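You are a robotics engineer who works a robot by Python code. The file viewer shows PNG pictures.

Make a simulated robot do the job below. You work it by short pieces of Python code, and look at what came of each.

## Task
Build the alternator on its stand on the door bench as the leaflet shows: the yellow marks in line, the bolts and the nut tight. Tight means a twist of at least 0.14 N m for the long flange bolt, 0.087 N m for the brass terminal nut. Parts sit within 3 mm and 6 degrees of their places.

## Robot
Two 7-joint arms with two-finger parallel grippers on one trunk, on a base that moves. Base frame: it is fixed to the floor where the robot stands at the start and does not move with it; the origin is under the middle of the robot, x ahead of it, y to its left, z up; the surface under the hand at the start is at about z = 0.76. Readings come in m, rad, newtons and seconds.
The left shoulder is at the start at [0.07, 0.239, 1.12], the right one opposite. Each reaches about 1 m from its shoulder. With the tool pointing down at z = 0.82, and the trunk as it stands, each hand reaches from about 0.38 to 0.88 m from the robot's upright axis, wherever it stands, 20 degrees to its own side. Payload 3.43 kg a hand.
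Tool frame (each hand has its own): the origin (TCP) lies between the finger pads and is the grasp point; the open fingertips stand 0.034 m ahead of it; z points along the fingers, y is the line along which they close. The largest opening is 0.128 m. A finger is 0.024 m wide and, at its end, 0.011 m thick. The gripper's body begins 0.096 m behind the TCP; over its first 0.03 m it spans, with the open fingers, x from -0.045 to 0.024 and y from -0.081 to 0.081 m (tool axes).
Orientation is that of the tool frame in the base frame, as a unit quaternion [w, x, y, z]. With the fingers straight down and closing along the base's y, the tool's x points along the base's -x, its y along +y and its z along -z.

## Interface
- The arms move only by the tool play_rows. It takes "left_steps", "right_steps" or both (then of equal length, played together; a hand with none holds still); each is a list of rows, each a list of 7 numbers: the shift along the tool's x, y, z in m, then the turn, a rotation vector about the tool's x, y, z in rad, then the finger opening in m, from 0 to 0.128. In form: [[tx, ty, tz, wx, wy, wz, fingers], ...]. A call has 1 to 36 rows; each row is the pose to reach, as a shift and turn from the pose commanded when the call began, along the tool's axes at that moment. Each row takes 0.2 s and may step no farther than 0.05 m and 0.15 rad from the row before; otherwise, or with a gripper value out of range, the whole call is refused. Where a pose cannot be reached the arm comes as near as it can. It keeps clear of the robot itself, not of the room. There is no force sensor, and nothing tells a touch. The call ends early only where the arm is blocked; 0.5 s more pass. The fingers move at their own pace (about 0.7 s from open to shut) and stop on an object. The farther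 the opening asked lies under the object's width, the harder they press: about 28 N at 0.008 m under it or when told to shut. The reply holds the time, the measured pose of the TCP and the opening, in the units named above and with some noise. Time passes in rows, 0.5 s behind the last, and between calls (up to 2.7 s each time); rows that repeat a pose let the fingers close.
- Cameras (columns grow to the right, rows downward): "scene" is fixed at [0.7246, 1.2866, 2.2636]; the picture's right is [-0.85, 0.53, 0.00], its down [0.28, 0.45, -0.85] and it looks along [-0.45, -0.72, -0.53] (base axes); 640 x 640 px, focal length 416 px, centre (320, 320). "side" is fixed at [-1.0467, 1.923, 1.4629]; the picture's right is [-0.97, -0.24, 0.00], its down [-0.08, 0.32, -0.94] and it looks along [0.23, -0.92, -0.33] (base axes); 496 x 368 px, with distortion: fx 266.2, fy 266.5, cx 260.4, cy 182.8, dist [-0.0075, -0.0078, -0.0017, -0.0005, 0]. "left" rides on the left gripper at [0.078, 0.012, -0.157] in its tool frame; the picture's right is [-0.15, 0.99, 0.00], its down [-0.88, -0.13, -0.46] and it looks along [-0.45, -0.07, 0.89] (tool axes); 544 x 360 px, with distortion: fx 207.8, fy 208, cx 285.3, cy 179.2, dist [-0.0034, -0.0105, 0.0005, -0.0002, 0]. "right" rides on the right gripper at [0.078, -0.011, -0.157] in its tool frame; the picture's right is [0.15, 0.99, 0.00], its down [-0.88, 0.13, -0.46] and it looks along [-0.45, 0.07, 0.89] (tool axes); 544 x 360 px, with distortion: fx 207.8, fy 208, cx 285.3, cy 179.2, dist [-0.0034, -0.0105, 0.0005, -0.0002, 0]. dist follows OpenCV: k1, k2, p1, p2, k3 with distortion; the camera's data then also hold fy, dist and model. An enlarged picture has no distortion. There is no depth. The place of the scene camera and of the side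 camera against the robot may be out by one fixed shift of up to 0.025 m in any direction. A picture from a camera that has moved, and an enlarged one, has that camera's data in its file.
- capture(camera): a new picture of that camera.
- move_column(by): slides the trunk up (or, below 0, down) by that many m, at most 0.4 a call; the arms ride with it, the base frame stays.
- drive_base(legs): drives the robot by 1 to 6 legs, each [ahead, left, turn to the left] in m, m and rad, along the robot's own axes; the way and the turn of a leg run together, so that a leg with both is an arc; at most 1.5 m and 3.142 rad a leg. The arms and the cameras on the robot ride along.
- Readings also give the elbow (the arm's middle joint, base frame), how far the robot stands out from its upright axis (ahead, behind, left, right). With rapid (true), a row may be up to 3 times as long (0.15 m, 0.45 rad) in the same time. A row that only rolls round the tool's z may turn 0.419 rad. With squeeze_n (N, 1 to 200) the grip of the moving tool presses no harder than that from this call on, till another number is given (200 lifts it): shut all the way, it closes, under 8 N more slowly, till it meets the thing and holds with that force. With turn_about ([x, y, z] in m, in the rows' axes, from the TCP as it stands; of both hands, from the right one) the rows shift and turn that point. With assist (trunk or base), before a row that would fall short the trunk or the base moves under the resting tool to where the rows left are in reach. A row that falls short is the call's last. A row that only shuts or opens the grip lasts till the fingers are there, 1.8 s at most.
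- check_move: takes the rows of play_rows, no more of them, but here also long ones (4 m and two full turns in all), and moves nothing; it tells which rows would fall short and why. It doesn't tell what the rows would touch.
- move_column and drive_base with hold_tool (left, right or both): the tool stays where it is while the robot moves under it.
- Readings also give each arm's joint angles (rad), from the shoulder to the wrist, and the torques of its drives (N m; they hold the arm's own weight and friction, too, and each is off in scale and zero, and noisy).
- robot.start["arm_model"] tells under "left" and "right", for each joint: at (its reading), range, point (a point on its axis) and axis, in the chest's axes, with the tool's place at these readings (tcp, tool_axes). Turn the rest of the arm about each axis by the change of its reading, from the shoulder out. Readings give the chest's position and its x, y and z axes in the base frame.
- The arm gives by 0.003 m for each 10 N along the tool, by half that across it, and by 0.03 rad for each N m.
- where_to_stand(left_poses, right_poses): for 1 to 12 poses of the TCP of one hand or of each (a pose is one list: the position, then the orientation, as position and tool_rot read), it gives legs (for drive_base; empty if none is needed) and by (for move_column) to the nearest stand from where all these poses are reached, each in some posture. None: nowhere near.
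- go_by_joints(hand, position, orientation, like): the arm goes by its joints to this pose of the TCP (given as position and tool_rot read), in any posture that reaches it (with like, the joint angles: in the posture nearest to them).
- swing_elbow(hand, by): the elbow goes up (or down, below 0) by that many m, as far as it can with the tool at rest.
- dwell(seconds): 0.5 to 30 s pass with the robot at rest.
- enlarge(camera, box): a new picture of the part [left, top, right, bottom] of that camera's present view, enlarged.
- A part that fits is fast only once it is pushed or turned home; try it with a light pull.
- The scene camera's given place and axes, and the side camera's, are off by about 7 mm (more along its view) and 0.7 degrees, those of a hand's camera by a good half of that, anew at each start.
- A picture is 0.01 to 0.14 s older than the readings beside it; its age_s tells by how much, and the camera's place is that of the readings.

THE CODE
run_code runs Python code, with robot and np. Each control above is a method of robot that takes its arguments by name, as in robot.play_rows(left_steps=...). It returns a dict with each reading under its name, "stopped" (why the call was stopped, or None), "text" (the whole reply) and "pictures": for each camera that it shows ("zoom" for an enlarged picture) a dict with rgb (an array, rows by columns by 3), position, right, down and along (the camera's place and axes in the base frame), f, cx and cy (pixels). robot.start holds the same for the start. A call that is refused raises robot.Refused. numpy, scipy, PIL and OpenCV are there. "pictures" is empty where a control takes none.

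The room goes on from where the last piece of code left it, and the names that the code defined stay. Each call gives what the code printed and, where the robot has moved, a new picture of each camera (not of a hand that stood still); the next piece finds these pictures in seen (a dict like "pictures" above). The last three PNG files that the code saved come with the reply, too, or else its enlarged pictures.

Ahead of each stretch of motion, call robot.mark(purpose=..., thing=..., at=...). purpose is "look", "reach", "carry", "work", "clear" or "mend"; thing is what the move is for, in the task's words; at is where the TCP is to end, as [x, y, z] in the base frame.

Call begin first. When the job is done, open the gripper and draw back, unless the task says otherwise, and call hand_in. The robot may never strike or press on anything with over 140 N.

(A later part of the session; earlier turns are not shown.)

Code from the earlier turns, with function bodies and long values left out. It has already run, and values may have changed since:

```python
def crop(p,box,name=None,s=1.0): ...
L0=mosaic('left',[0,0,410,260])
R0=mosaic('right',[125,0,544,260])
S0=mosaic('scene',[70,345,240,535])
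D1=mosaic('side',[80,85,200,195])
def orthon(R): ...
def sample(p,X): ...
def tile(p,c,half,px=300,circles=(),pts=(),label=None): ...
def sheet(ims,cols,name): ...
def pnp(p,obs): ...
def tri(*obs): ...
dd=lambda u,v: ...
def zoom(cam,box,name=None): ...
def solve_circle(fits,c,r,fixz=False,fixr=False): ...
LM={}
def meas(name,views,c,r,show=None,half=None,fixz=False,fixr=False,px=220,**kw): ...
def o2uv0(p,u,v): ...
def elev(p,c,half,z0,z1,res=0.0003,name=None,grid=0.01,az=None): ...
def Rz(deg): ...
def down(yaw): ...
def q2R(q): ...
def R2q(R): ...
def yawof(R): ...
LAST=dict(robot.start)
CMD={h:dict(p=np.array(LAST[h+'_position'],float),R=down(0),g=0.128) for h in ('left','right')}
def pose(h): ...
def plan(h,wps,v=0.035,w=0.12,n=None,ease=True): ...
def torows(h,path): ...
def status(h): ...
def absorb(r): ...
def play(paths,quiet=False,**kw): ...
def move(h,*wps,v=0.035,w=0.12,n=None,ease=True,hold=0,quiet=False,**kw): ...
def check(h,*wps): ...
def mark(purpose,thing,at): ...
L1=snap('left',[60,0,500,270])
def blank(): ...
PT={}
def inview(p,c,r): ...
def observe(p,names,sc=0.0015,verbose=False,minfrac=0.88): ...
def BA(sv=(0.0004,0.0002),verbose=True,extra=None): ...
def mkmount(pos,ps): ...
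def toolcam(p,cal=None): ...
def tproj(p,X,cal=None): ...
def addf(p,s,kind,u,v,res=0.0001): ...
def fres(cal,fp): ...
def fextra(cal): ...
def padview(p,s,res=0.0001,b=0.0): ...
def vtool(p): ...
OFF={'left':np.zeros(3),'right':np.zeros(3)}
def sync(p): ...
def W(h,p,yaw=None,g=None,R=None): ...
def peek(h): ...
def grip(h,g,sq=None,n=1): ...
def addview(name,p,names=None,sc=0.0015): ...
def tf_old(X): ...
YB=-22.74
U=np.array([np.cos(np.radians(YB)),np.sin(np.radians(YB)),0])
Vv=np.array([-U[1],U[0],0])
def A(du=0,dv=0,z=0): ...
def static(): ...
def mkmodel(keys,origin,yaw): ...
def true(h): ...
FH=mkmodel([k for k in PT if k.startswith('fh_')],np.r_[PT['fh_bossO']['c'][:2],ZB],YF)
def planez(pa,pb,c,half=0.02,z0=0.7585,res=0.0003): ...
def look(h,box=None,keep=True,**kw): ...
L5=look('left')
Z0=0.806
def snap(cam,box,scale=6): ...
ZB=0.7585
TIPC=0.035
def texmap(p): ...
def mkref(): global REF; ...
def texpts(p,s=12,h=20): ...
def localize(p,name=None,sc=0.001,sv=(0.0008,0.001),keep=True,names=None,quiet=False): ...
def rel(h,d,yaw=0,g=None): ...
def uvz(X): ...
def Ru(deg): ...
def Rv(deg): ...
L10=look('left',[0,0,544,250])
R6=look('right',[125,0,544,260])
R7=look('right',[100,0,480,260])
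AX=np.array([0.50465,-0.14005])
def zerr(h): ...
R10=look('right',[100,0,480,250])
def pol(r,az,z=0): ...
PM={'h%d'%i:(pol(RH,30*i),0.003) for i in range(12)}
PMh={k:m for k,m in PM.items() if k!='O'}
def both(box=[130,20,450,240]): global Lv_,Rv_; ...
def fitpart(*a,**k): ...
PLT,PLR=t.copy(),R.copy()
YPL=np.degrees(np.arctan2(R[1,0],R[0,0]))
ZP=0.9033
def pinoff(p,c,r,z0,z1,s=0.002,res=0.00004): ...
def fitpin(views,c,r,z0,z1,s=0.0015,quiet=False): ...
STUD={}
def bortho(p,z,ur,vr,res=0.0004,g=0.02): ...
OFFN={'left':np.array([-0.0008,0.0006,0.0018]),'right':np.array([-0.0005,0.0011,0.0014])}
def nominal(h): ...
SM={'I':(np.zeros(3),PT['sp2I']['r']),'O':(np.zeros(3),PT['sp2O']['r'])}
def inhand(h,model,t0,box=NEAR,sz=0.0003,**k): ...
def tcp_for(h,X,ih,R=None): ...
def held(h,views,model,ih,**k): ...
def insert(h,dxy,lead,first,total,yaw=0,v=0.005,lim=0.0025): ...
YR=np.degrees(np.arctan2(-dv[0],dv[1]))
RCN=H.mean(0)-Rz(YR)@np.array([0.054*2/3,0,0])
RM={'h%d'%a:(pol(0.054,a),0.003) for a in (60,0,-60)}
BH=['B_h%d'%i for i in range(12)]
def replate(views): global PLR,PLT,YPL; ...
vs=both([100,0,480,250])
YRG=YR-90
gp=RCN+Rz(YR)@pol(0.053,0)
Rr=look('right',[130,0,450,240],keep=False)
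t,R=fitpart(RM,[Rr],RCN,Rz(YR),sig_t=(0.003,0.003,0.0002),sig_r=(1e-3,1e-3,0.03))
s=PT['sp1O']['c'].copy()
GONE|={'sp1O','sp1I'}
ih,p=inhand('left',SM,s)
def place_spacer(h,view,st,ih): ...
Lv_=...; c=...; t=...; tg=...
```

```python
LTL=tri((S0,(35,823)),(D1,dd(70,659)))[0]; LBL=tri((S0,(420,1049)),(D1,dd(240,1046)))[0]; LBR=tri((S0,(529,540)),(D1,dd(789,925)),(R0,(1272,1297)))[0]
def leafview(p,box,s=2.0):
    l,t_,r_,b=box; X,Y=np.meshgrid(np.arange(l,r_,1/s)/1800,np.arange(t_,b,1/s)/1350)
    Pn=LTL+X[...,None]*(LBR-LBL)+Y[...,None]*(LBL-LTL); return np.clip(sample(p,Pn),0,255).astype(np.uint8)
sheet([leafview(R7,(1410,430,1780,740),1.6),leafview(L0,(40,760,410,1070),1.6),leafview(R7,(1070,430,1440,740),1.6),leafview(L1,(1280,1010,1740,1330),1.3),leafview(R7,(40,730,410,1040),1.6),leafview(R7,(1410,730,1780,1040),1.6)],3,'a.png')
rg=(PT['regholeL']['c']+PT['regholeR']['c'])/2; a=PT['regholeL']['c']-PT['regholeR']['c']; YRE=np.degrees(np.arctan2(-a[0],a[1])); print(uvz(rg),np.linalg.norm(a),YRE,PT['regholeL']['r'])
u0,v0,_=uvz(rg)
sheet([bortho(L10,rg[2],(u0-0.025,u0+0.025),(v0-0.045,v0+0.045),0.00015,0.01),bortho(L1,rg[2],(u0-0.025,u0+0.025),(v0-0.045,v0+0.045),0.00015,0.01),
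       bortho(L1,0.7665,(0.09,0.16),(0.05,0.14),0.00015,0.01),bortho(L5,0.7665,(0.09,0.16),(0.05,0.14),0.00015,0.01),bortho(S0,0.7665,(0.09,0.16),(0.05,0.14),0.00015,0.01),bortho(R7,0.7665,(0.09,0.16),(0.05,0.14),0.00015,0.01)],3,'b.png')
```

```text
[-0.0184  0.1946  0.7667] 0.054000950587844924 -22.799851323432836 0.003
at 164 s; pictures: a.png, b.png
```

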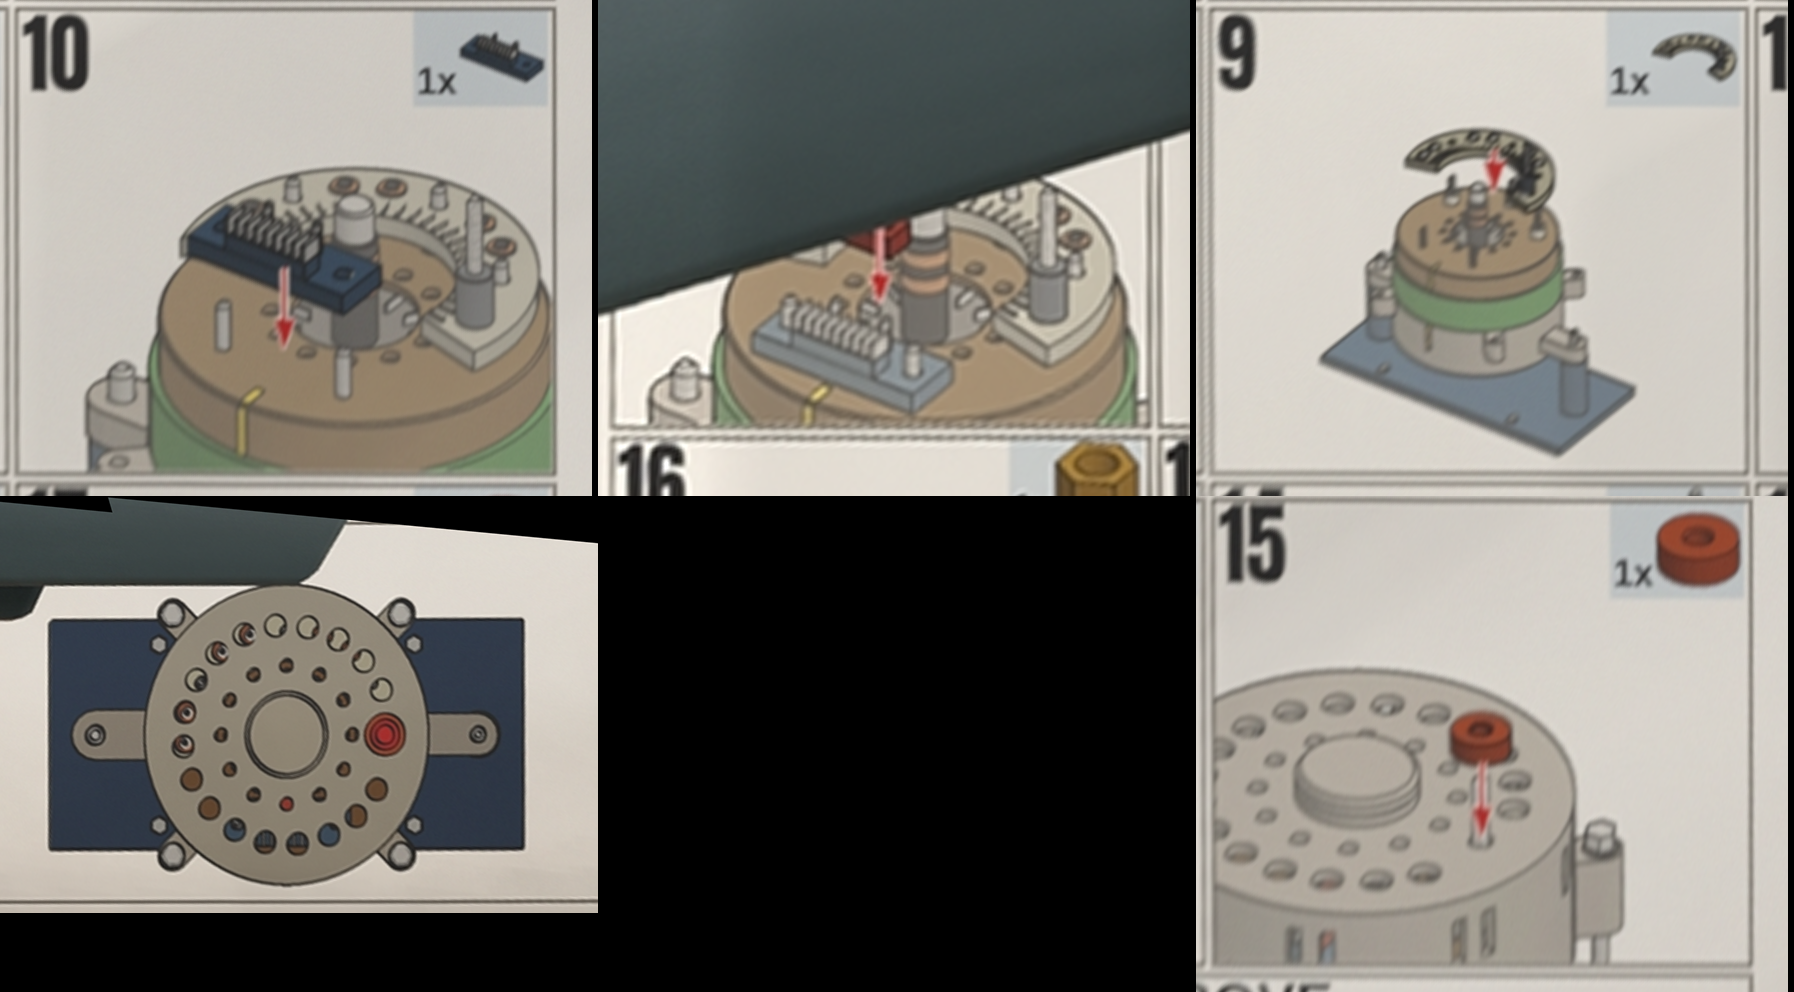

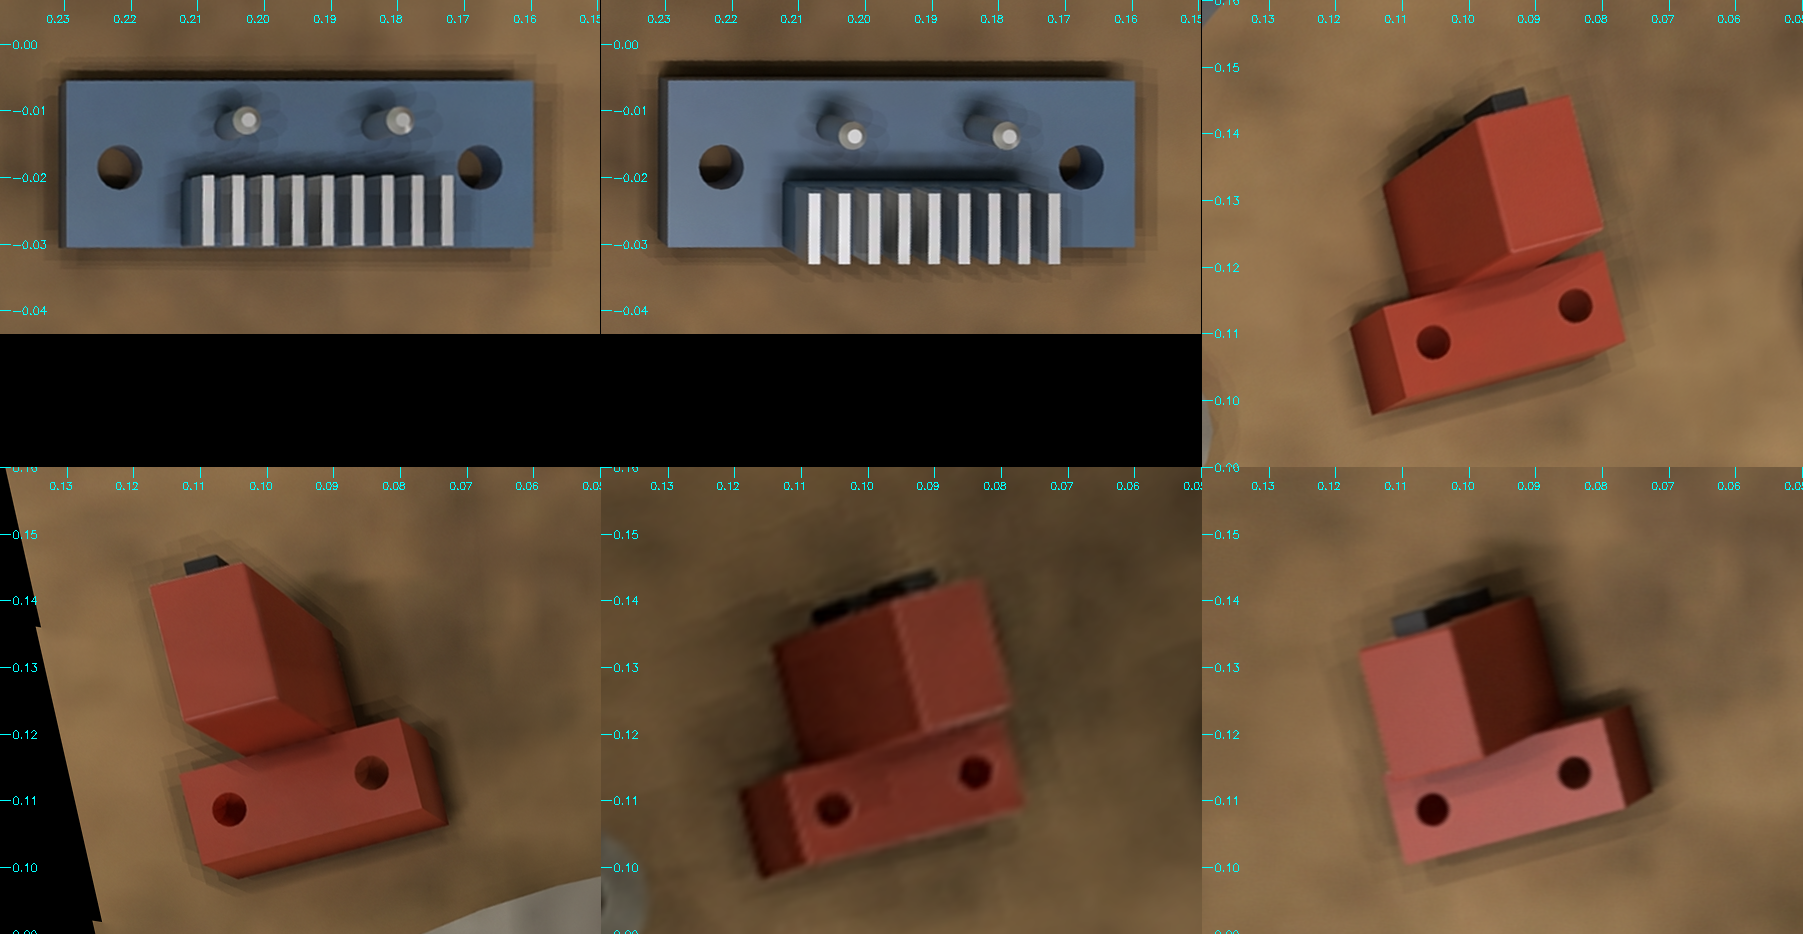

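```python
nominal('left'); c=true('left'); RG0=rg.copy(); gp=rg+0.0*U; tg=np.array([gp[0],gp[1],ZB+0.001+TIPC])
mark('reach','regulator',tg)
move('left',W('left',[c[0],c[1],0.972]),W('left',A(0.015,0.10,0.985),g=0.05),W('left',[gp[0]+0.002,gp[1]-0.008,0.93],g=0.082),W('left',[gp[0],gp[1],0.86],YRE),W('left',tg+[0,0,0.012]),W('left',tg),v=0.035)
GM={'L':(np.array([0,0.027,0]),0.0033),'R':(np.array([0,-0.027,0]),0.0033)}
Lg=look('left',[130,20,450,240],keep=False); _=fitpart(GM,[Lg],rg,Rz(YRE),sig_t=(0.003,0.003,0.0002),sig_r=(1e-3,1e-3,0.03),minfrac=0.5)
# add the diodes to the rectifier's model
for a in (96,80,39.5,20.5,-20.5,-39.5):
    c_,r_=meas('d',[Rr,R10,R6],RCN+Rz(YR)@pol(0.054,a,0.001),0.0027,sc=0.002,sr=0.0003); RM['d%d'%a]=(Rz(-YR)@(c_-RCN),r_)
mark('reach','rectifier',true('right'))
grip('right',0.0,sq=22); GONE|={'rect_h1','rect_h2','rect_h3'}
p=look('right',[130,0,450,240],keep=False); t,R=fitpart(RM,[p],RCN,Rz(YR),sig_t=(0.003,0.003,0.0002),sig_r=(1e-3,1e-3,0.03)); tt,Rt=vtool(p); ihR=Rt.T@(t-tt); yR=np.degrees(np.arctan2(R[1,0],R[0,0]))
if 0.027<LAST['right_gripper_width']<0.033:
    c=true('right'); Rg=Rz(YPL-yR)@CMD['right']['R']; tg=np.r_[PLT[:2],ZP+0.0245+0.005+0.008]-Rg@ihR; nominal('right')
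    mark('carry','rectifier',tg)
    move('right',W('right',[c[0],c[1],0.86]),W('right',[c[0]+0.005,c[1]+0.04,0.96]),W('right',tg-0.08*Vv+0.02*U+[0,0,0.03]),W('right',tg+0.004*U+[0,0,0.022],R=Rg),W('right',tg),v=0.028)
    GONE|=set(BH); Rv_=look('right',[100,0,480,250],keep=False); replate([Rv_]); tt,Rt=vtool(Rv_)
    t,R=fitpart(RM,[Rv_],tt+Rt@ihR,Rz(YPL),sig_t=(0.003,0.003,0.0005),sig_r=(0.03,0.03,0.03))
    for a in (60,0,-60): print(a,np.round((t+R@pol(0.054,a)-STUD[a])*1e3,2))
    sheet([tile(Rv_,t,0.085,700,[(t+R@m[0],m[1]) for m in RM.values()])],1,'a.png')
```

```text
left p [0.5616 0.045  0.794 ] yaw -22.7 err mm [-2.1 -0.9  1.3] mrad [-2.   0.4  1.2] g 0.0819 
   q [ 1.41  0.4  -1.59  1.8  -1.74  1.52 -2.13] tau [26.6, -1.14, 9.31, 0.22, -0.04, -0.07, 0.06] elbow [0.472, 0.3762, 1.054]
left_89 3 circles med px 0.30 out [] 56 grain med mm 0.19 d [ 0.01  0.14  0.54 -0.12  0.24 -0.13]
left true [0.5628 0.0467 0.794 ] yaw -22.77 off mm [-0.81  0.73  1.27] mrad [-3.3 -3.2  0.6] reading-true [-1.25 -1.66  0.03]
part t [0.5628 0.0466 0.7667] rel axis (u,v) mm [-18.49 194.62] yaw -22.84 tilt(z axis xy) mrad [-0. -0.] sd [0.09 0.07 0.18 1.   1.   2.32]
     {'l': (2, 0.1)}
d          [ 0.5073 -0.3032  0.7678] r=2.90 (0.00 0.01 r2.91 f0.6) (0.02 -0.00 r2.90 f1.0) (-0.02 -0.09 r2.87 f1.0)
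d          [ 0.5205 -0.3104  0.7644] r=2.99 (-0.01 -0.01 r2.98 f1.0) (-1.36 0.33 r2.22 f0.3) (1.63 0.86 r2.90 f1.0)
d          [ 0.5431 -0.3405  0.7679] r=2.91 (-0.02 0.02 r2.93 f1.0) (0.08 -0.01 r2.88 f1.0) (-0.08 -0.10 r2.88 f1.0)
d          [ 0.5453 -0.3579  0.7679] r=2.92 (-0.01 0.02 r2.94 f1.0) (0.08 -0.01 r2.89 f1.0) (-0.10 -0.09 r2.86 f1.0)
d          [ 0.5298 -0.3949  0.7679] r=2.88 (-0.00 0.01 r2.89 f1.0) (0.00 0.01 r2.89 f1.0) (0.01 -0.04 r2.86 f1.0)
d          [ 0.5158 -0.4055  0.7679] r=2.89 (0.00 -0.00 r2.87 f1.0) (-0.01 0.00 r2.93 f1.0) (0.02 0.01 r2.87 f1.0)
right opening 0.0314 t 167.4
right_90 0 circles med px 0.00 out [] 45 grain med mm 0.20 d [-0.3  -0.32  1.41  0.24 -0.98  0.15]
right true [ 0.538  -0.3765  0.7941] yaw -112.75 off mm [-0.7   1.39  1.17] mrad [ 2.5  2.2 -0.4] reading-true [-1.18  0.57  0.93]
part t [ 0.4899 -0.357   0.7666] rel axis (u,v) mm [  70.27 -205.81] yaw -22.22 tilt(z axis xy) mrad [0.1 0.1] sd [0.03 0.05 0.12 0.95 0.98 0.76]
     {'r': (8, 0.6)}
right p [ 0.5505 -0.1618  0.9678] yaw -113.8 err mm [-1.5  1.   0.7] mrad [3.4 2.2 1.4] g 0.0314 
   q [ 1.83  0.65 -1.67  1.95 -1.36  1.54  0.13] tau [23.11, -0.46, 8.06, -3.06, -0.19, -0.08, 0.09] elbow [0.4206, -0.4746, 1.2076]
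right_91 5 circles med px 1.26 out ['A_lugFL', 'A_lugBL'] 101 grain med mm 0.20 d [-0.39 -1.06  0.77  2.17 -0.27 -0.49]
right true [ 0.5521 -0.1609  0.9683] yaw -113.81 off mm [0.12 1.88 1.24] mrad [ 5.4 -0.1  1.7] reading-true [-1.6  -0.92 -0.49]
part t [ 0.5041 -0.1411  0.9041] rel axis (u,v) mm [-0.1  -1.14] yaw -23.38 tilt(z axis xy) mrad [ 1.5 -2.4] sd [0.15 0.1  0.36 6.56 6.88 2.96]
     {'r': (5, 0.3)}
part t [ 0.5044 -0.1405  0.9407] rel axis (u,v) mm [-0.03 -0.51] yaw -23.26 tilt(z axis xy) mrad [-1.8 -3.6] sd [0.04 0.06 0.29 3.26 7.19 1.05]
     {'r': (8, 0.5)}
60 [ 0.24  0.64 36.83]
0 [ 0.35  0.66 36.79]
-60 [ 0.42  0.56 36.61]
at 171 s; pictures: scene, right, left, side, a.png
```

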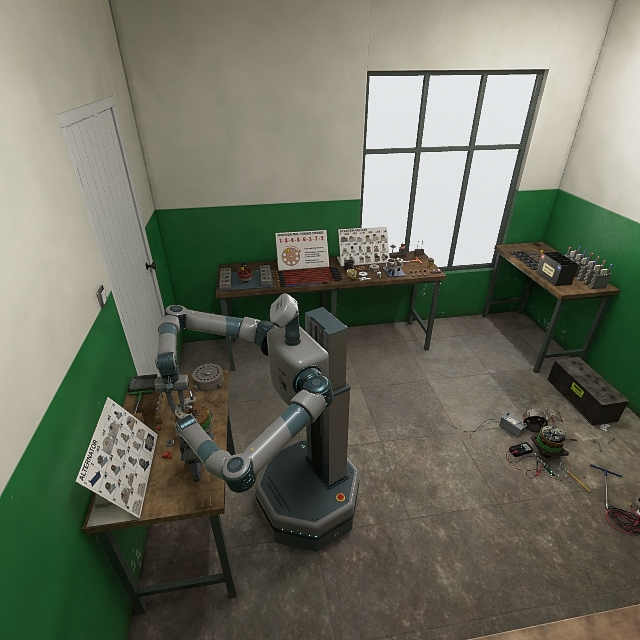

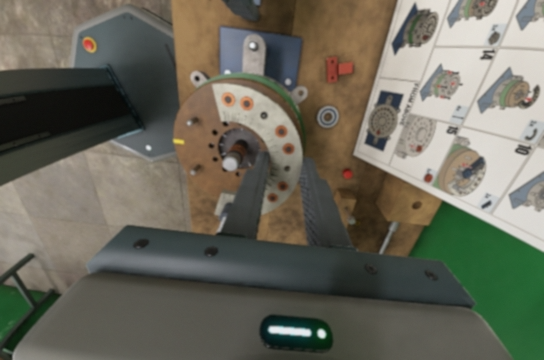

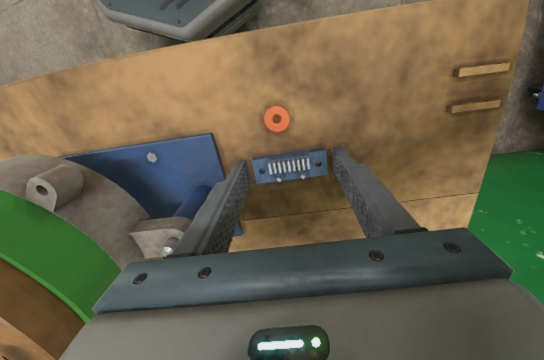

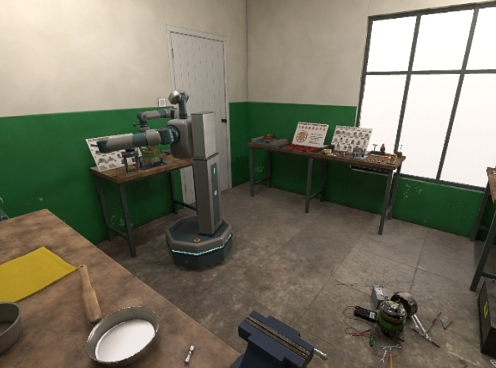

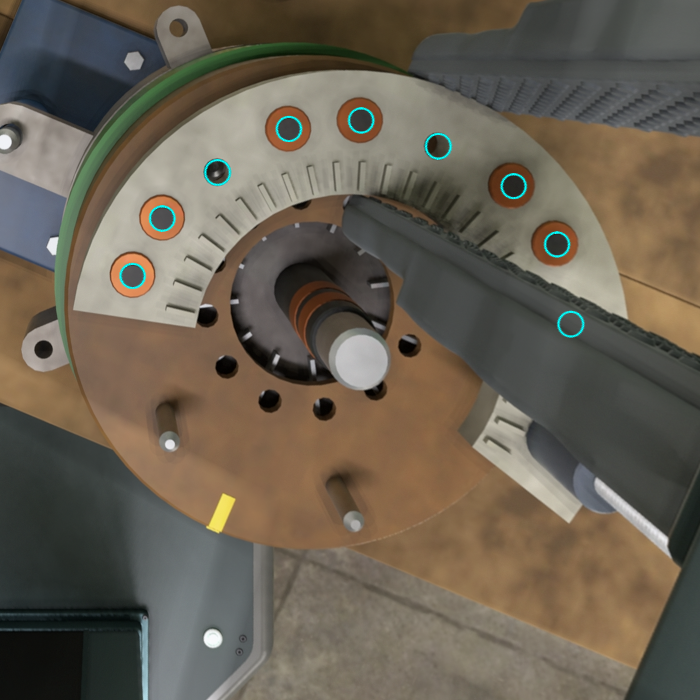

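```python
CTR=np.array([0.5046,-0.1403])
mark('carry','rectifier',true('right')+[0,0,-0.02])
ok=insert('right',[-0.0003,-0.0005],0.003,0.011,0.011,yaw=-0.1)
if ok:
    # turn about the assembly's axis and shift to its centre while going down
    c=true('right'); ax0=np.r_[PLT[:2],0]; dy=YB-YPL; newc=Rz(dy)@(c*[1,1,0]-ax0)+np.r_[CTR,0]; d=newc-c*[1,1,0]; print(d,dy)
    move('right',rel('right',[d[0],d[1],-0.0083],dy),n=5)
    Rv_=look('right',[100,0,480,250],keep=False); replate([Rv_]); tt,Rt=vtool(Rv_)
    t,R=fitpart(RM,[Rv_],tt+Rt@ihR,Rz(YPL),sig_t=(0.003,0.003,0.0005),sig_r=(0.03,0.03,0.03))
    sheet([tile(Rv_,t,0.085,600,[(t+R@m[0],m[1]) for m in RM.values()])],1,'a.png')
```

```text
stage 1 lag mm -0.4
[0.0007 0.0013 0.    ] 0.6417151636744407
right p [ 0.5512 -0.16    0.9483] yaw -113.3 err mm [-1.2  2.   0.5] mrad [2.2 3.9 1.9] g 0.0314 
   q [ 1.81  0.65 -1.7   1.96 -1.39  1.51  0.12] tau [22.87, 0.01, 8.77, -3.13, -0.18, 0.0, 0.09] elbow [0.4188, -0.4749, 1.2015]
right_92 5 circles med px 1.43 out ['A_lugFL', 'A_lugBL'] 86 grain med mm 0.24 d [-1.66  0.94 -1.09  2.04 -0.   -1.7 ]
right true [ 0.5523 -0.1601  0.9489] yaw -113.36 off mm [-0.07  1.83  1.18] mrad [3.8 1.4 0.2] reading-true [-1.12  0.14 -0.64]
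part t [ 0.5046 -0.1402  0.9038] rel axis (u,v) mm [ 0.01 -0.11] yaw -23.12 tilt(z axis xy) mrad [-2.4 -1.8] sd [0.11 0.09 0.31 4.79 5.57 1.89]
     {'r': (5, 0.2)}
part t [ 0.5044 -0.1402  0.9214] rel axis (u,v) mm [-0.13 -0.22] yaw -22.81 tilt(z axis xy) mrad [-2.1 -2.6] sd [0.05 0.06 0.31 3.36 7.85 1.18]
     {'r': (6, 0.2)}
at 174 s; pictures: scene, right, side, a.png
```

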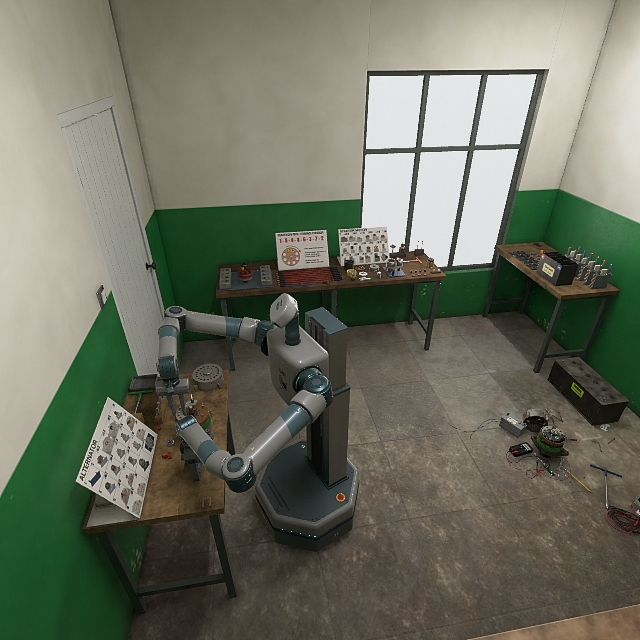

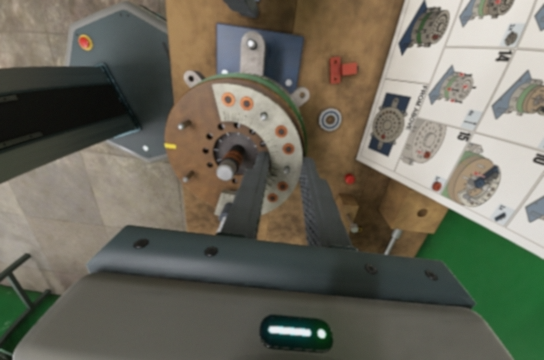

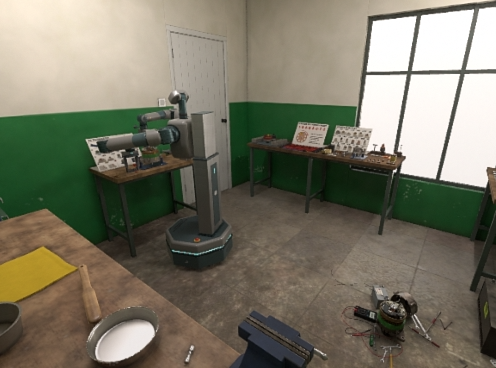

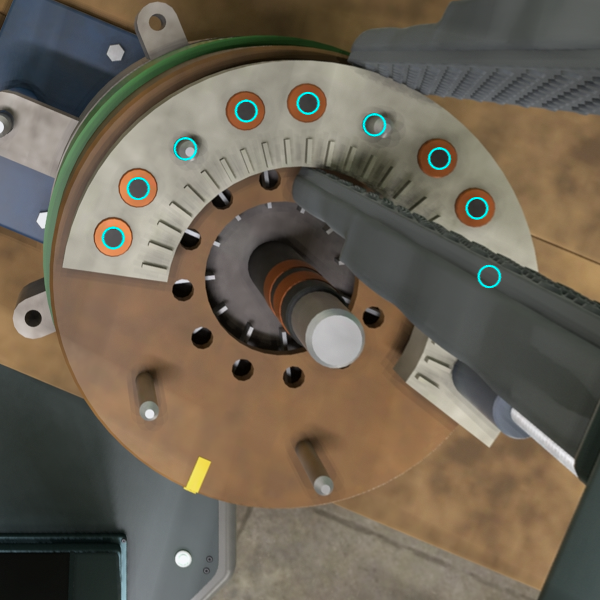

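```python
mark('work','rectifier',true('right')+[0,0,-0.001])
move('right',rel('right',[0,0,-0.002]),n=1,quiet=True); p=look('right',[100,0,480,250],keep=False)
move('right',rel('right',[0,0,-0.007]),n=3,hold=1); Rv_=look('right',[100,0,480,250],keep=False)
replate([Rv_]); tt,Rt=vtool(Rv_)
t,R=fitpart(RM,[Rv_],tt+Rt@ihR,Rz(YPL),sig_t=(0.003,0.003,0.001),sig_r=(0.03,0.03,0.03))
```

```text
right_93 5 circles med px 0.65 out ['A_lugFL', 'A_lugBL'] 81 grain med mm 0.18 d [-0.5   0.14 -0.    1.81 -0.36 -0.66]
right true [ 0.5518 -0.16    0.9481] yaw -113.24 off mm [-0.59  1.97  2.29] mrad [4.9 0.3 2.3] reading-true [-2.   -0.2   0.15]
right p [ 0.55   -0.1603  0.948 ] yaw -113.3 err mm [-2.4  1.7  9.2] mrad [3.9 5.  1.9] g 0.0313 
   q [ 1.8   0.65 -1.7   1.95 -1.4   1.51  0.12] tau [15.18, -1.3, 2.72, -1.75, -0.32, -0.62, 0.11] elbow [0.4218, -0.4753, 1.2002]
right_94 5 circles med px 0.59 out ['A_lugFL', 'A_lugBL'] 79 grain med mm 0.17 d [-0.49  0.14  0.01  1.72 -0.38 -0.61]
right true [ 0.5519 -0.1601  0.9478] yaw -113.24 off mm [-0.47  1.9   9.06] mrad [6.4 1.4 2.3] reading-true [-1.92 -0.24  0.19]
part t [ 0.5044 -0.1402  0.9039] rel axis (u,v) mm [-0.18 -0.28] yaw -23.03 tilt(z axis xy) mrad [-2.3 -2.6] sd [0.11 0.09 0.3  4.75 5.53 1.87]
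     {'r': (5, 0.1)}
part t [ 0.504  -0.1402  0.9204] rel axis (u,v) mm [-0.54 -0.36] yaw -22.67 tilt(z axis xy) mrad [-0.1 -5. ] sd [0.05 0.07 0.37 3.54 8.93 1.26]
     {'r': (6, 0.2)}
at 175 s; pictures: scene, side, a.png
```

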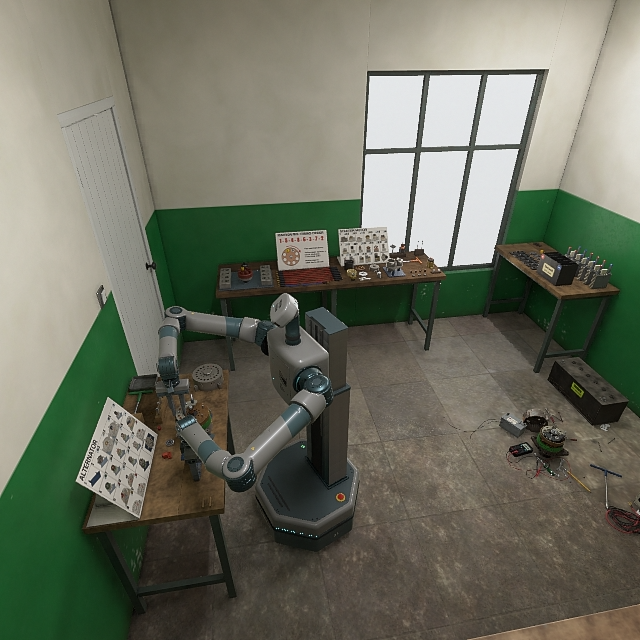

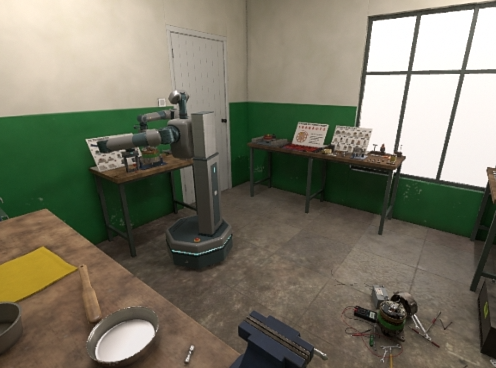

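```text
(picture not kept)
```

```python
def unload_open(h,g,keep=0.0005):
    up=OFF[h][2]-OFFN[h][2]-keep
    pa=[rel(h,[0,0,up*0.6]),rel(h,[0,0,up])] if up>0.002 else []
    pa+=[rel(h,[0,0,max(up,0)],g=g)]*2
    play({h:pa},quiet=True); nominal(h)
mark('clear','rectifier',true('right'))
unload_open('right',0.042); c=true('right')
PARKR=(A(0.04,-0.215,0.94),Ru(25)@down(YB))
mark('clear','rectifier',PARKR[0])
move('right',W('right',[c[0],c[1],0.99]),W('right',A(0.065,-0.05,1.02),-100),W('right',A(0.06,-0.16,1.0),R=Ru(12)@down(-55)),W('right',PARKR[0],R=PARKR[1],g=0.05),v=0.035)
Rv_=look('right',[140,0,544,250],keep=True); replate([Rv_])
t,R=fitpart(RM,[Rv_],np.r_[PLT[:2],0.9203],Rz(YB),sig_t=(0.003,0.003,0.001),sig_r=(0.03,0.03,0.03)); RCT,RCR=t.copy(),R.copy()
crop(Rv_,[0,0,5000,5000],'a.png',0.4);
```

```text
right p [ 0.4567 -0.3538  0.9388] yaw -22.8 err mm [-2.2  1.1  0.2] mrad [ 1.5 -0.7 -1.1] g 0.0506 
   q [ 1.63  1.44 -1.52  2.23 -1.34  1.25 -1.97] tau [10.07, 0.06, 7.35, -1.69, 0.04, -0.36, 0.19] elbow [0.1574, -0.6624, 1.1263]
right_95 4 circles med px 0.74 out [] 99 grain med mm 0.16 d [-1.02 -0.42  1.56  0.17 -0.3   0.02]
right true [ 0.4575 -0.3548  0.9396] yaw -22.73 off mm [-1.41  0.05  1.03] mrad [-0.6  0.2  0.1] reading-true [-0.83  1.05 -0.83]
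part t [ 0.504  -0.1408  0.9038] rel axis (u,v) mm [-0.33 -0.93] yaw -23.10 tilt(z axis xy) mrad [-1.2 -2. ] sd [0.26 0.49 0.33 2.89 2.63 2.13]
     {'r': (6, 0.2)}
part t [ 0.5039 -0.1402  0.9204] rel axis (u,v) mm [-0.61 -0.41] yaw -22.71 tilt(z axis xy) mrad [-4.7  3.1] sd [ 1.05  1.24  0.82  6.74 12.32  2.92]
     {'r': (3, 0.0)}
at 181 s; pictures: scene, right, side, a.png
```

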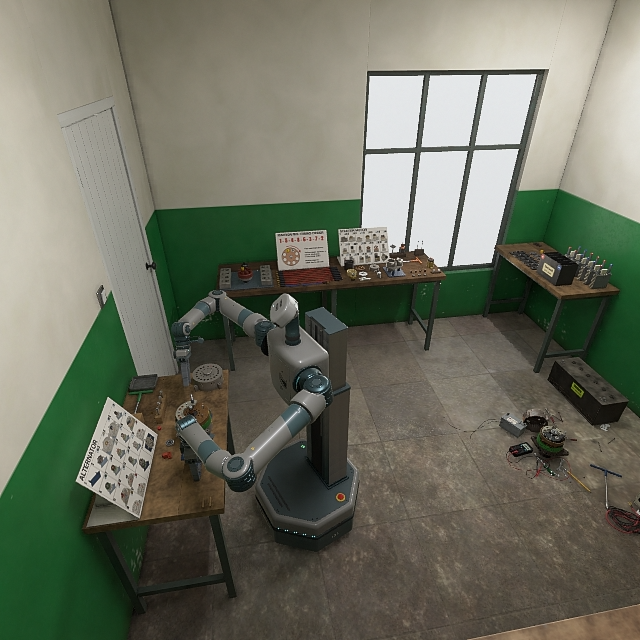

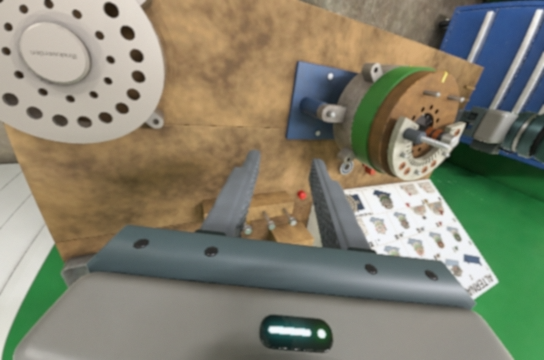

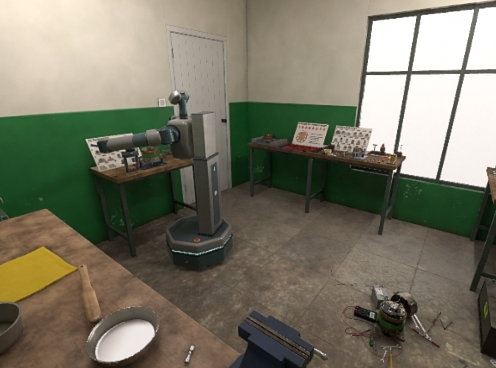

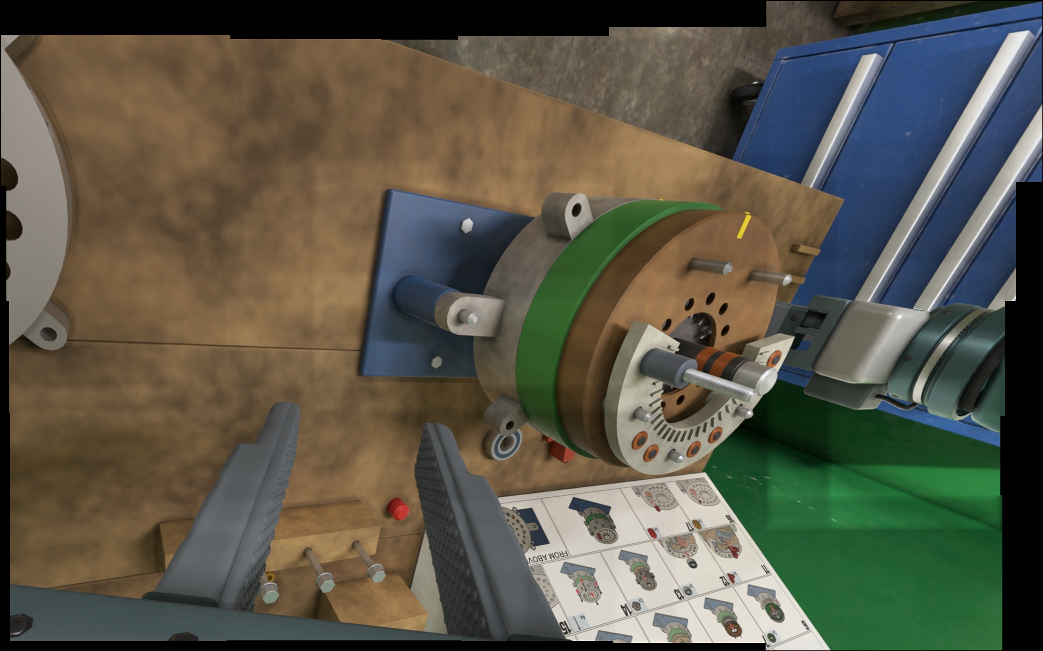

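```python
PARKV=Rv_
mark('reach','regulator',true('left'))
grip('left',0.0,sq=22); GONE|={'regholeL','regholeR'}
p=look('left',[130,20,450,240],keep=False); t,R=fitpart(GM,[p],rg,Rz(YRE),sig_t=(0.003,0.003,0.0002),sig_r=(1e-3,1e-3,0.03),minfrac=0.5); tt,Rt=vtool(p); ihG=Rt.T@(t-tt); yG=np.degrees(np.arctan2(R[1,0],R[0,0])); print(ihG)
if 0.067<LAST['left_gripper_width']<0.071:
    c=true('left'); Rg=Rz(YPL-yG)@CMD['left']['R']; tg=PLT*[1,1,0]+Rz(YPL)@np.array([-0.0465,0,ZP+0.018+0.005+0.008])-Rg@ihG; nominal('left')
    mark('carry','regulator',tg)
    move('left',W('left',[c[0],c[1],0.86]),W('left',A(-0.04,0.165,0.955)),W('left',tg+0.07*Vv-0.004*U+[0,0,0.022]),W('left',tg+0.004*Vv+[0,0,0.012],R=Rg),W('left',tg),v=0.028)
    Lv_=look('left',[100,0,460,240],keep=False); Rv_=look('right',[140,0,544,250],keep=False); replate([Lv_,Rv_]); tt,Rt=vtool(Lv_)
    t,R=fitpart(GM,[Lv_],tt+Rt@ihG,Rz(YPL),sig_t=(0.003,0.003,0.0003),sig_r=(0.003,0.003,0.03),minfrac=0.5)
    for s_ in (1,-1):
        st=PLT+PLR@np.array([-0.0465,s_*0.027,0]); print(np.round((t+R@GM['L' if s_>0 else 'R'][0]-st)*1e3,2)); fitpin([Rv_],st,0.0028,ZP+0.003,ZP+0.013)
    sheet([tile(Lv_,t,0.05,500,[(t+R@m[0],m[1]) for m in GM.values()]),elev(Rv_,st,0.03,0.89,0.95,res=0.00012,grid=0.005)],2,'a.png')
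```

```text
left opening 0.0694 t 181.8
left_96 1 circles med px 0.19 out [] 57 grain med mm 0.19 d [-0.21  0.14  0.36 -0.3  -1.04 -0.73]
left true [0.563  0.046  0.7941] yaw -22.71 off mm [-0.67  0.08  1.42] mrad [-2.6 -0.6  1.6] reading-true [-0.08  0.39 -0.22]
part t [0.5627 0.0461 0.7667] rel axis (u,v) mm [-18.4  194.12] yaw -22.75 tilt(z axis xy) mrad [-0. -0.] sd [0.09 0.07 0.18 1.   1.   2.31]
     {'l': (2, 0.1)}
[0.0003 0.     0.0274]
left p [ 0.4609 -0.1244  0.9619] yaw -23.4 err mm [-1.4 -1.1  2. ] mrad [ 2.4  1.6 -4.9] g 0.0694 
   q [ 1.67  0.01 -1.45  1.78 -1.45  1.66 -1.77] tau [25.15, -0.78, 9.87, -1.53, -0.02, -0.08, -0.06] elbow [0.4956, 0.2141, 1.164]
left_97 6 circles med px 0.55 out ['A_lugFL'] 173 grain med mm 0.15 d [ 0.71  0.43 -0.05  0.54 -0.92  0.33]
left true [ 0.4618 -0.1233  0.962 ] yaw -23.25 off mm [-0.54 -0.05  2.06] mrad [ 1.   1.2 -1.7] reading-true [-0.85 -1.06 -0.07]
right_98 4 circles med px 0.67 out [] 110 grain med mm 0.18 d [-1.11 -0.34  1.56  0.19 -0.25  0.16]
right true [ 0.4577 -0.3548  0.9397] yaw -22.72 off mm [-1.22  0.15  1.12] mrad [-1.   0.3  0.3] reading-true [-0.92  1.05 -0.82]
part t [ 0.5042 -0.1403  0.9036] rel axis (u,v) mm [-0.29 -0.41] yaw -23.02 tilt(z axis xy) mrad [-1.9 -1. ] sd [0.04 0.05 0.05 2.36 2.17 1.46]
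     {'l': (6, 0.4), 'r': (5, 0.4)}
part t [ 0.4615 -0.1231  0.9345] rel axis (u,v) mm [-46.35  -1.1 ] yaw -23.40 tilt(z axis xy) mrad [-0.  -0.1] sd [0.11 0.08 0.24 2.99 3.   2.61]
     {'l': (2, 0.1)}
[ 0.21 -1.09 30.97]
pin d mm [-0.04  0.01] [(np.float64(-0.04), 'r2.50', 1.5)]
[-0.12 -0.95 31.06]
pin d mm [ 0.43 -0.17] [(np.float64(0.46), 'r2.84', 4.3)]
at 185 s; pictures: scene, left, side, a.png
```

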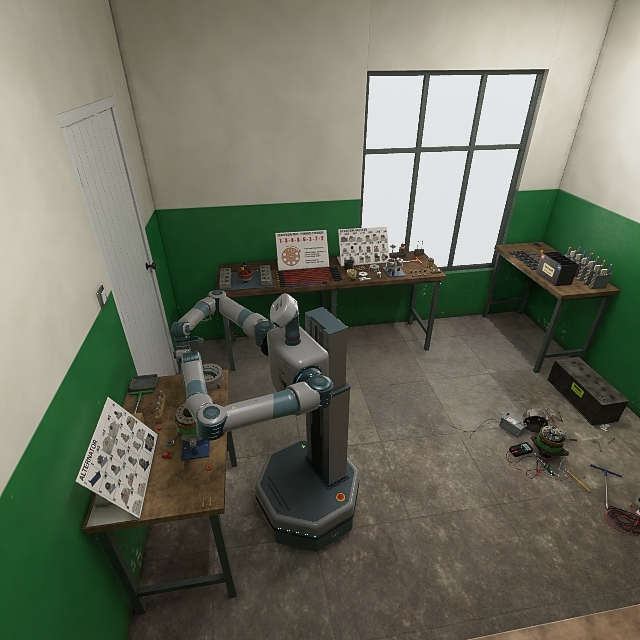

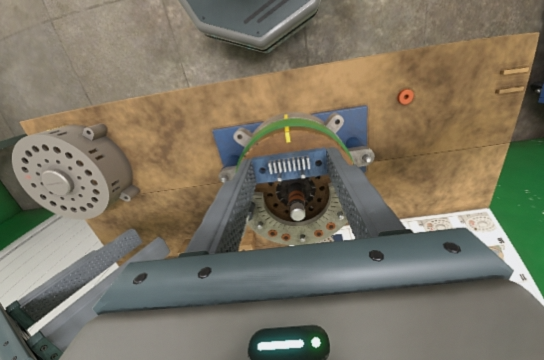

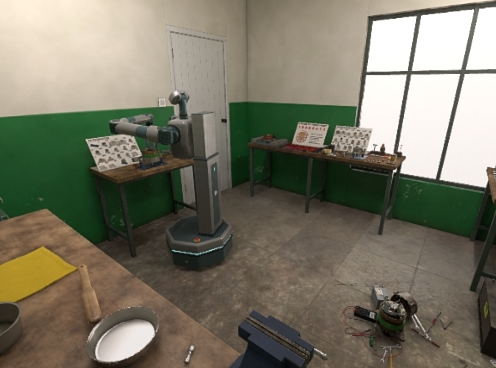

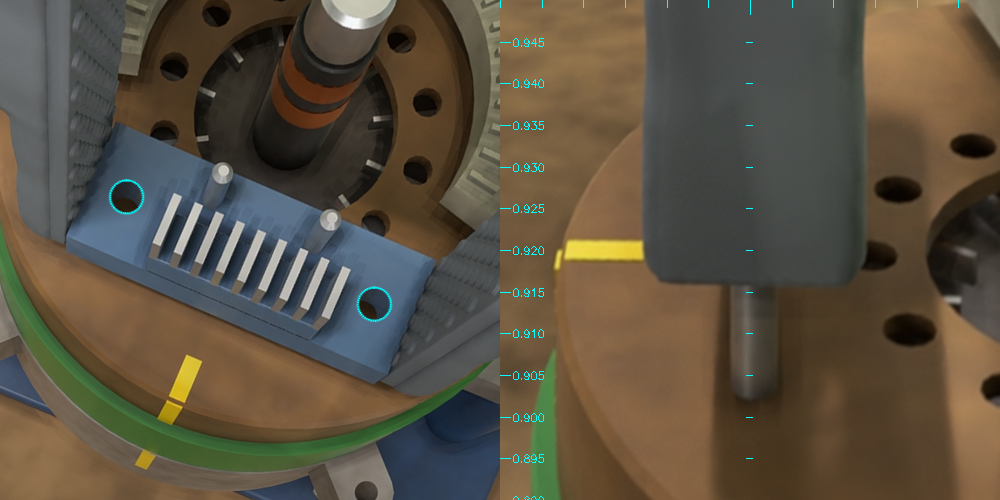

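```python
mark('carry','regulator',true('left')+[0.0004,0.0009,-0.023])
if insert('left',[0.0004,0.0009],0.003,0.011,0.0238,yaw=0.38):
    Lv_=look('left',[100,0,460,240],keep=False); print('top z',vtool(Lv_)[0][2]-ihG[2])
    mark('work','regulator',true('left'))
    move('left',rel('left',[0,0,-0.008]),n=3,hold=1,quiet=True)
    Lv_=look('left',[100,0,460,240],keep=False); Rv_=look('right',[140,0,544,250],keep=False); replate([Lv_,Rv_]); print('top z',vtool(Lv_)[0][2]-ihG[2])
    sheet([tile(Lv_,true('left')-[0,0,0.0274],0.05,400)],1,'a.png')
```

```text
stage 1 lag mm 1.5
stage 2 lag mm 2.4
left_99 6 circles med px 0.74 out [] 157 grain med mm 0.17 d [ 0.08 -1.21  1.37  0.38 -0.12  0.83]
left true [ 0.4614 -0.1222  0.939 ] yaw -22.78 off mm [-1.29  0.17  2.85] mrad [-2.1 -3.9 -0.3] reading-true [-1.41  0.81  1.64]
top z 0.9115454671520191
left_100 6 circles med px 0.59 out ['A_lugFL'] 149 grain med mm 0.15 d [ 0.09  0.86  0.87 -0.46 -1.36  0.21]
left true [ 0.4609 -0.1223  0.9388] yaw -22.78 off mm [-1.79  0.09 10.73] mrad [-3.9 -5.9 -0.2] reading-true [-1.31  1.09  1.55]
right_101 4 circles med px 0.65 out [] 101 grain med mm 0.18 d [ 0.25  0.22  1.02 -0.13  0.47  0.81]
right true [ 0.4569 -0.3545  0.94  ] yaw -22.72 off mm [-2.03  0.4   1.43] mrad [-1.1  0.2  0.3] reading-true [-1.21  1.1   0.47]
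part t [ 0.5038 -0.1402  0.9036] rel axis (u,v) mm [-0.68 -0.49] yaw -23.00 tilt(z axis xy) mrad [-5.9  0.8] sd [0.04 0.03 0.05 1.95 1.84 1.11]
     {'l': (10, 0.5), 'r': (5, 0.3)}
top z 0.9114340817075914
at 188 s; pictures: scene, left, side, a.png
```

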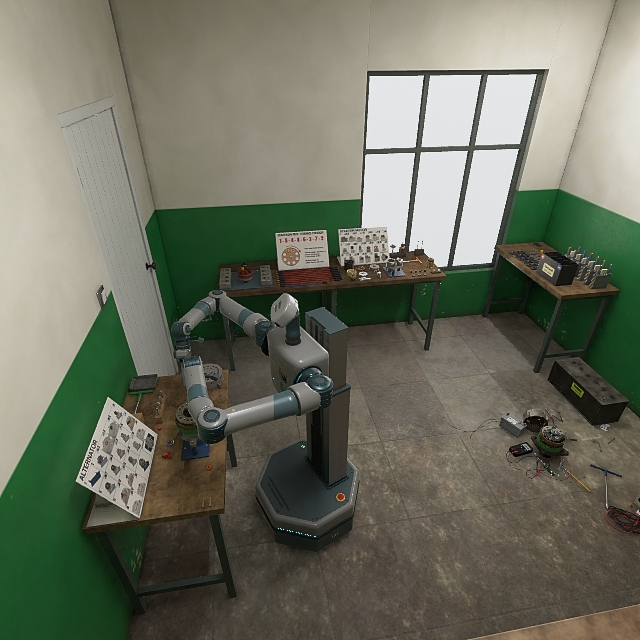

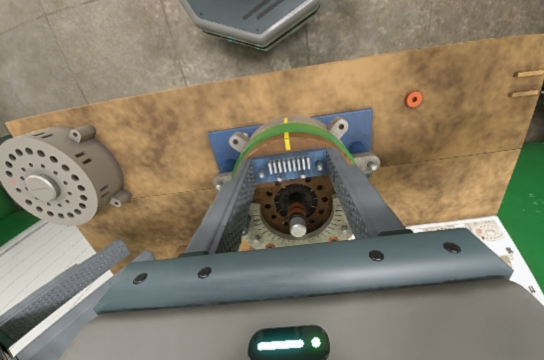

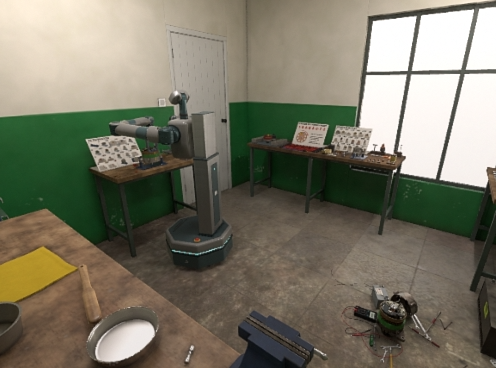

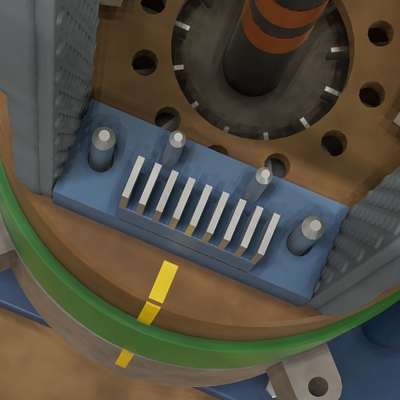

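```python
mark('clear','regulator',true('left'))
unload_open('left',0.082)
Lv_=look('left',[100,0,460,240],keep=False); Rv_=look('right',[140,0,544,250],keep=False); replate([Lv_,Rv_])
def regpins(views,show=None):
    out=[]
    for s_ in (1,-1):
        c=PLT+PLR@np.array([-0.0397,s_*0.011,0.0082]); xy=fitpin(views,c,0.002,c[2]+0.002,c[2]+0.0055); out.append(np.r_[xy,c[2]])
        if show is not None: show+=[elev(p,xy,0.008,0.908,0.928,res=0.00006,grid=0.002) for p in views]
    return out
sh=[]; RP=regpins([Lv_,Rv_],sh); print([uvz(x) for x in RP]); sheet(sh,4,'a.png')
vs=[L1,L5,R7,L0]
hl,_=meas('bhL',vs,A(0.1086,0.1055,0.7665),0.0025,sc=0.001,sr=0.0004); hr,_=meas('bhR',vs,A(0.1141,0.084,0.7665),0.0025,sc=0.001,sr=0.0004)
BH0=(hl+hr)/2; a=hl-hr; YH=np.degrees(np.arctan2(-a[0],a[1])); print(np.linalg.norm(a),YH,YH-YB)
HM={'L':(np.array([0,0.011,0]),LM['bhL']['r']),'R':(np.array([0,-0.011,0]),LM['bhL']['r'])}
def box3(t,R,x0,x1,y,z): return np.array([t+R@np.array([x,yy,z]) for x in (x0,x1) for yy in (-y,y)])
sheet([tile(p,BH0+[0,0,0.017]+Rz(YH)@[0.012,0,0],0.03,400,pts=[box3(BH0,Rz(YH),0.007,0.026,0.007,0.017),box3(BH0,Rz(YH),-0.007,0.007,0.017,0)]) for p in vs],4,'b.png')
```

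```text
left_102 5 circles med px 0.48 out ['A_lugFL'] 139 grain med mm 0.16 d [ 0.55  0.58  0.66  0.44 -1.02 -0.38]
left true [ 0.4614 -0.1215  0.9383] yaw -22.83 off mm [-1.28  0.9   1.79] mrad [-1.3 -1.7 -1. ] reading-true [-0.51 -0.12  1.86]
right_103 4 circles med px 0.72 out [] 111 grain med mm 0.16 d [ 0.01 -0.82  0.83  0.25  0.76  0.1 ]
right true [ 0.4577 -0.3548  0.94  ] yaw -22.74 off mm [-1.19  0.14  1.43] mrad [-1.1  0.7  0.2] reading-true [-0.45  0.36 -0.23]
part t [ 0.5042 -0.1403  0.9035] rel axis (u,v) mm [-0.33 -0.39] yaw -23.00 tilt(z axis xy) mrad [-1.7 -1.3] sd [0.04 0.03 0.05 2.02 1.87 1.19]
     {'l': (9, 0.3), 'r': (5, 0.3)}
pin d mm [ 1.26 -0.61] [(np.float64(0.12), 'r2.02', 7.6), (np.float64(1.4), 'r2.22', 1.7)]
pin d mm [ 1.07 -1.15] [(np.float64(0.32), 'r2.02', 8.5), (np.float64(1.44), 'r2.06', 1.9)]
[array([-0.0386,  0.0107,  0.9117]), array([-0.0387, -0.0119,  0.9116])]
bhL        [ 0.6456 -0.0847  0.7667] r=2.45 (-0.00 -0.01 r2.47 f1.0) (-0.01 0.02 r2.49 f1.0) (-0.00 -0.21 r2.23 f1.0) (0.06 0.02 r2.39 f1.0)
bhR        [ 0.6425 -0.1065  0.7667] r=2.46 (-0.01 -0.01 r2.47 f1.0) (-0.01 0.02 r2.52 f1.0) (0.01 -0.17 r2.27 f1.0) (0.10 0.01 r2.38 f1.0)
0.021991530632946673 -8.281294679640451 14.458705320359547
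at 189 s; pictures: scene, left, side, a.png, b.png
```

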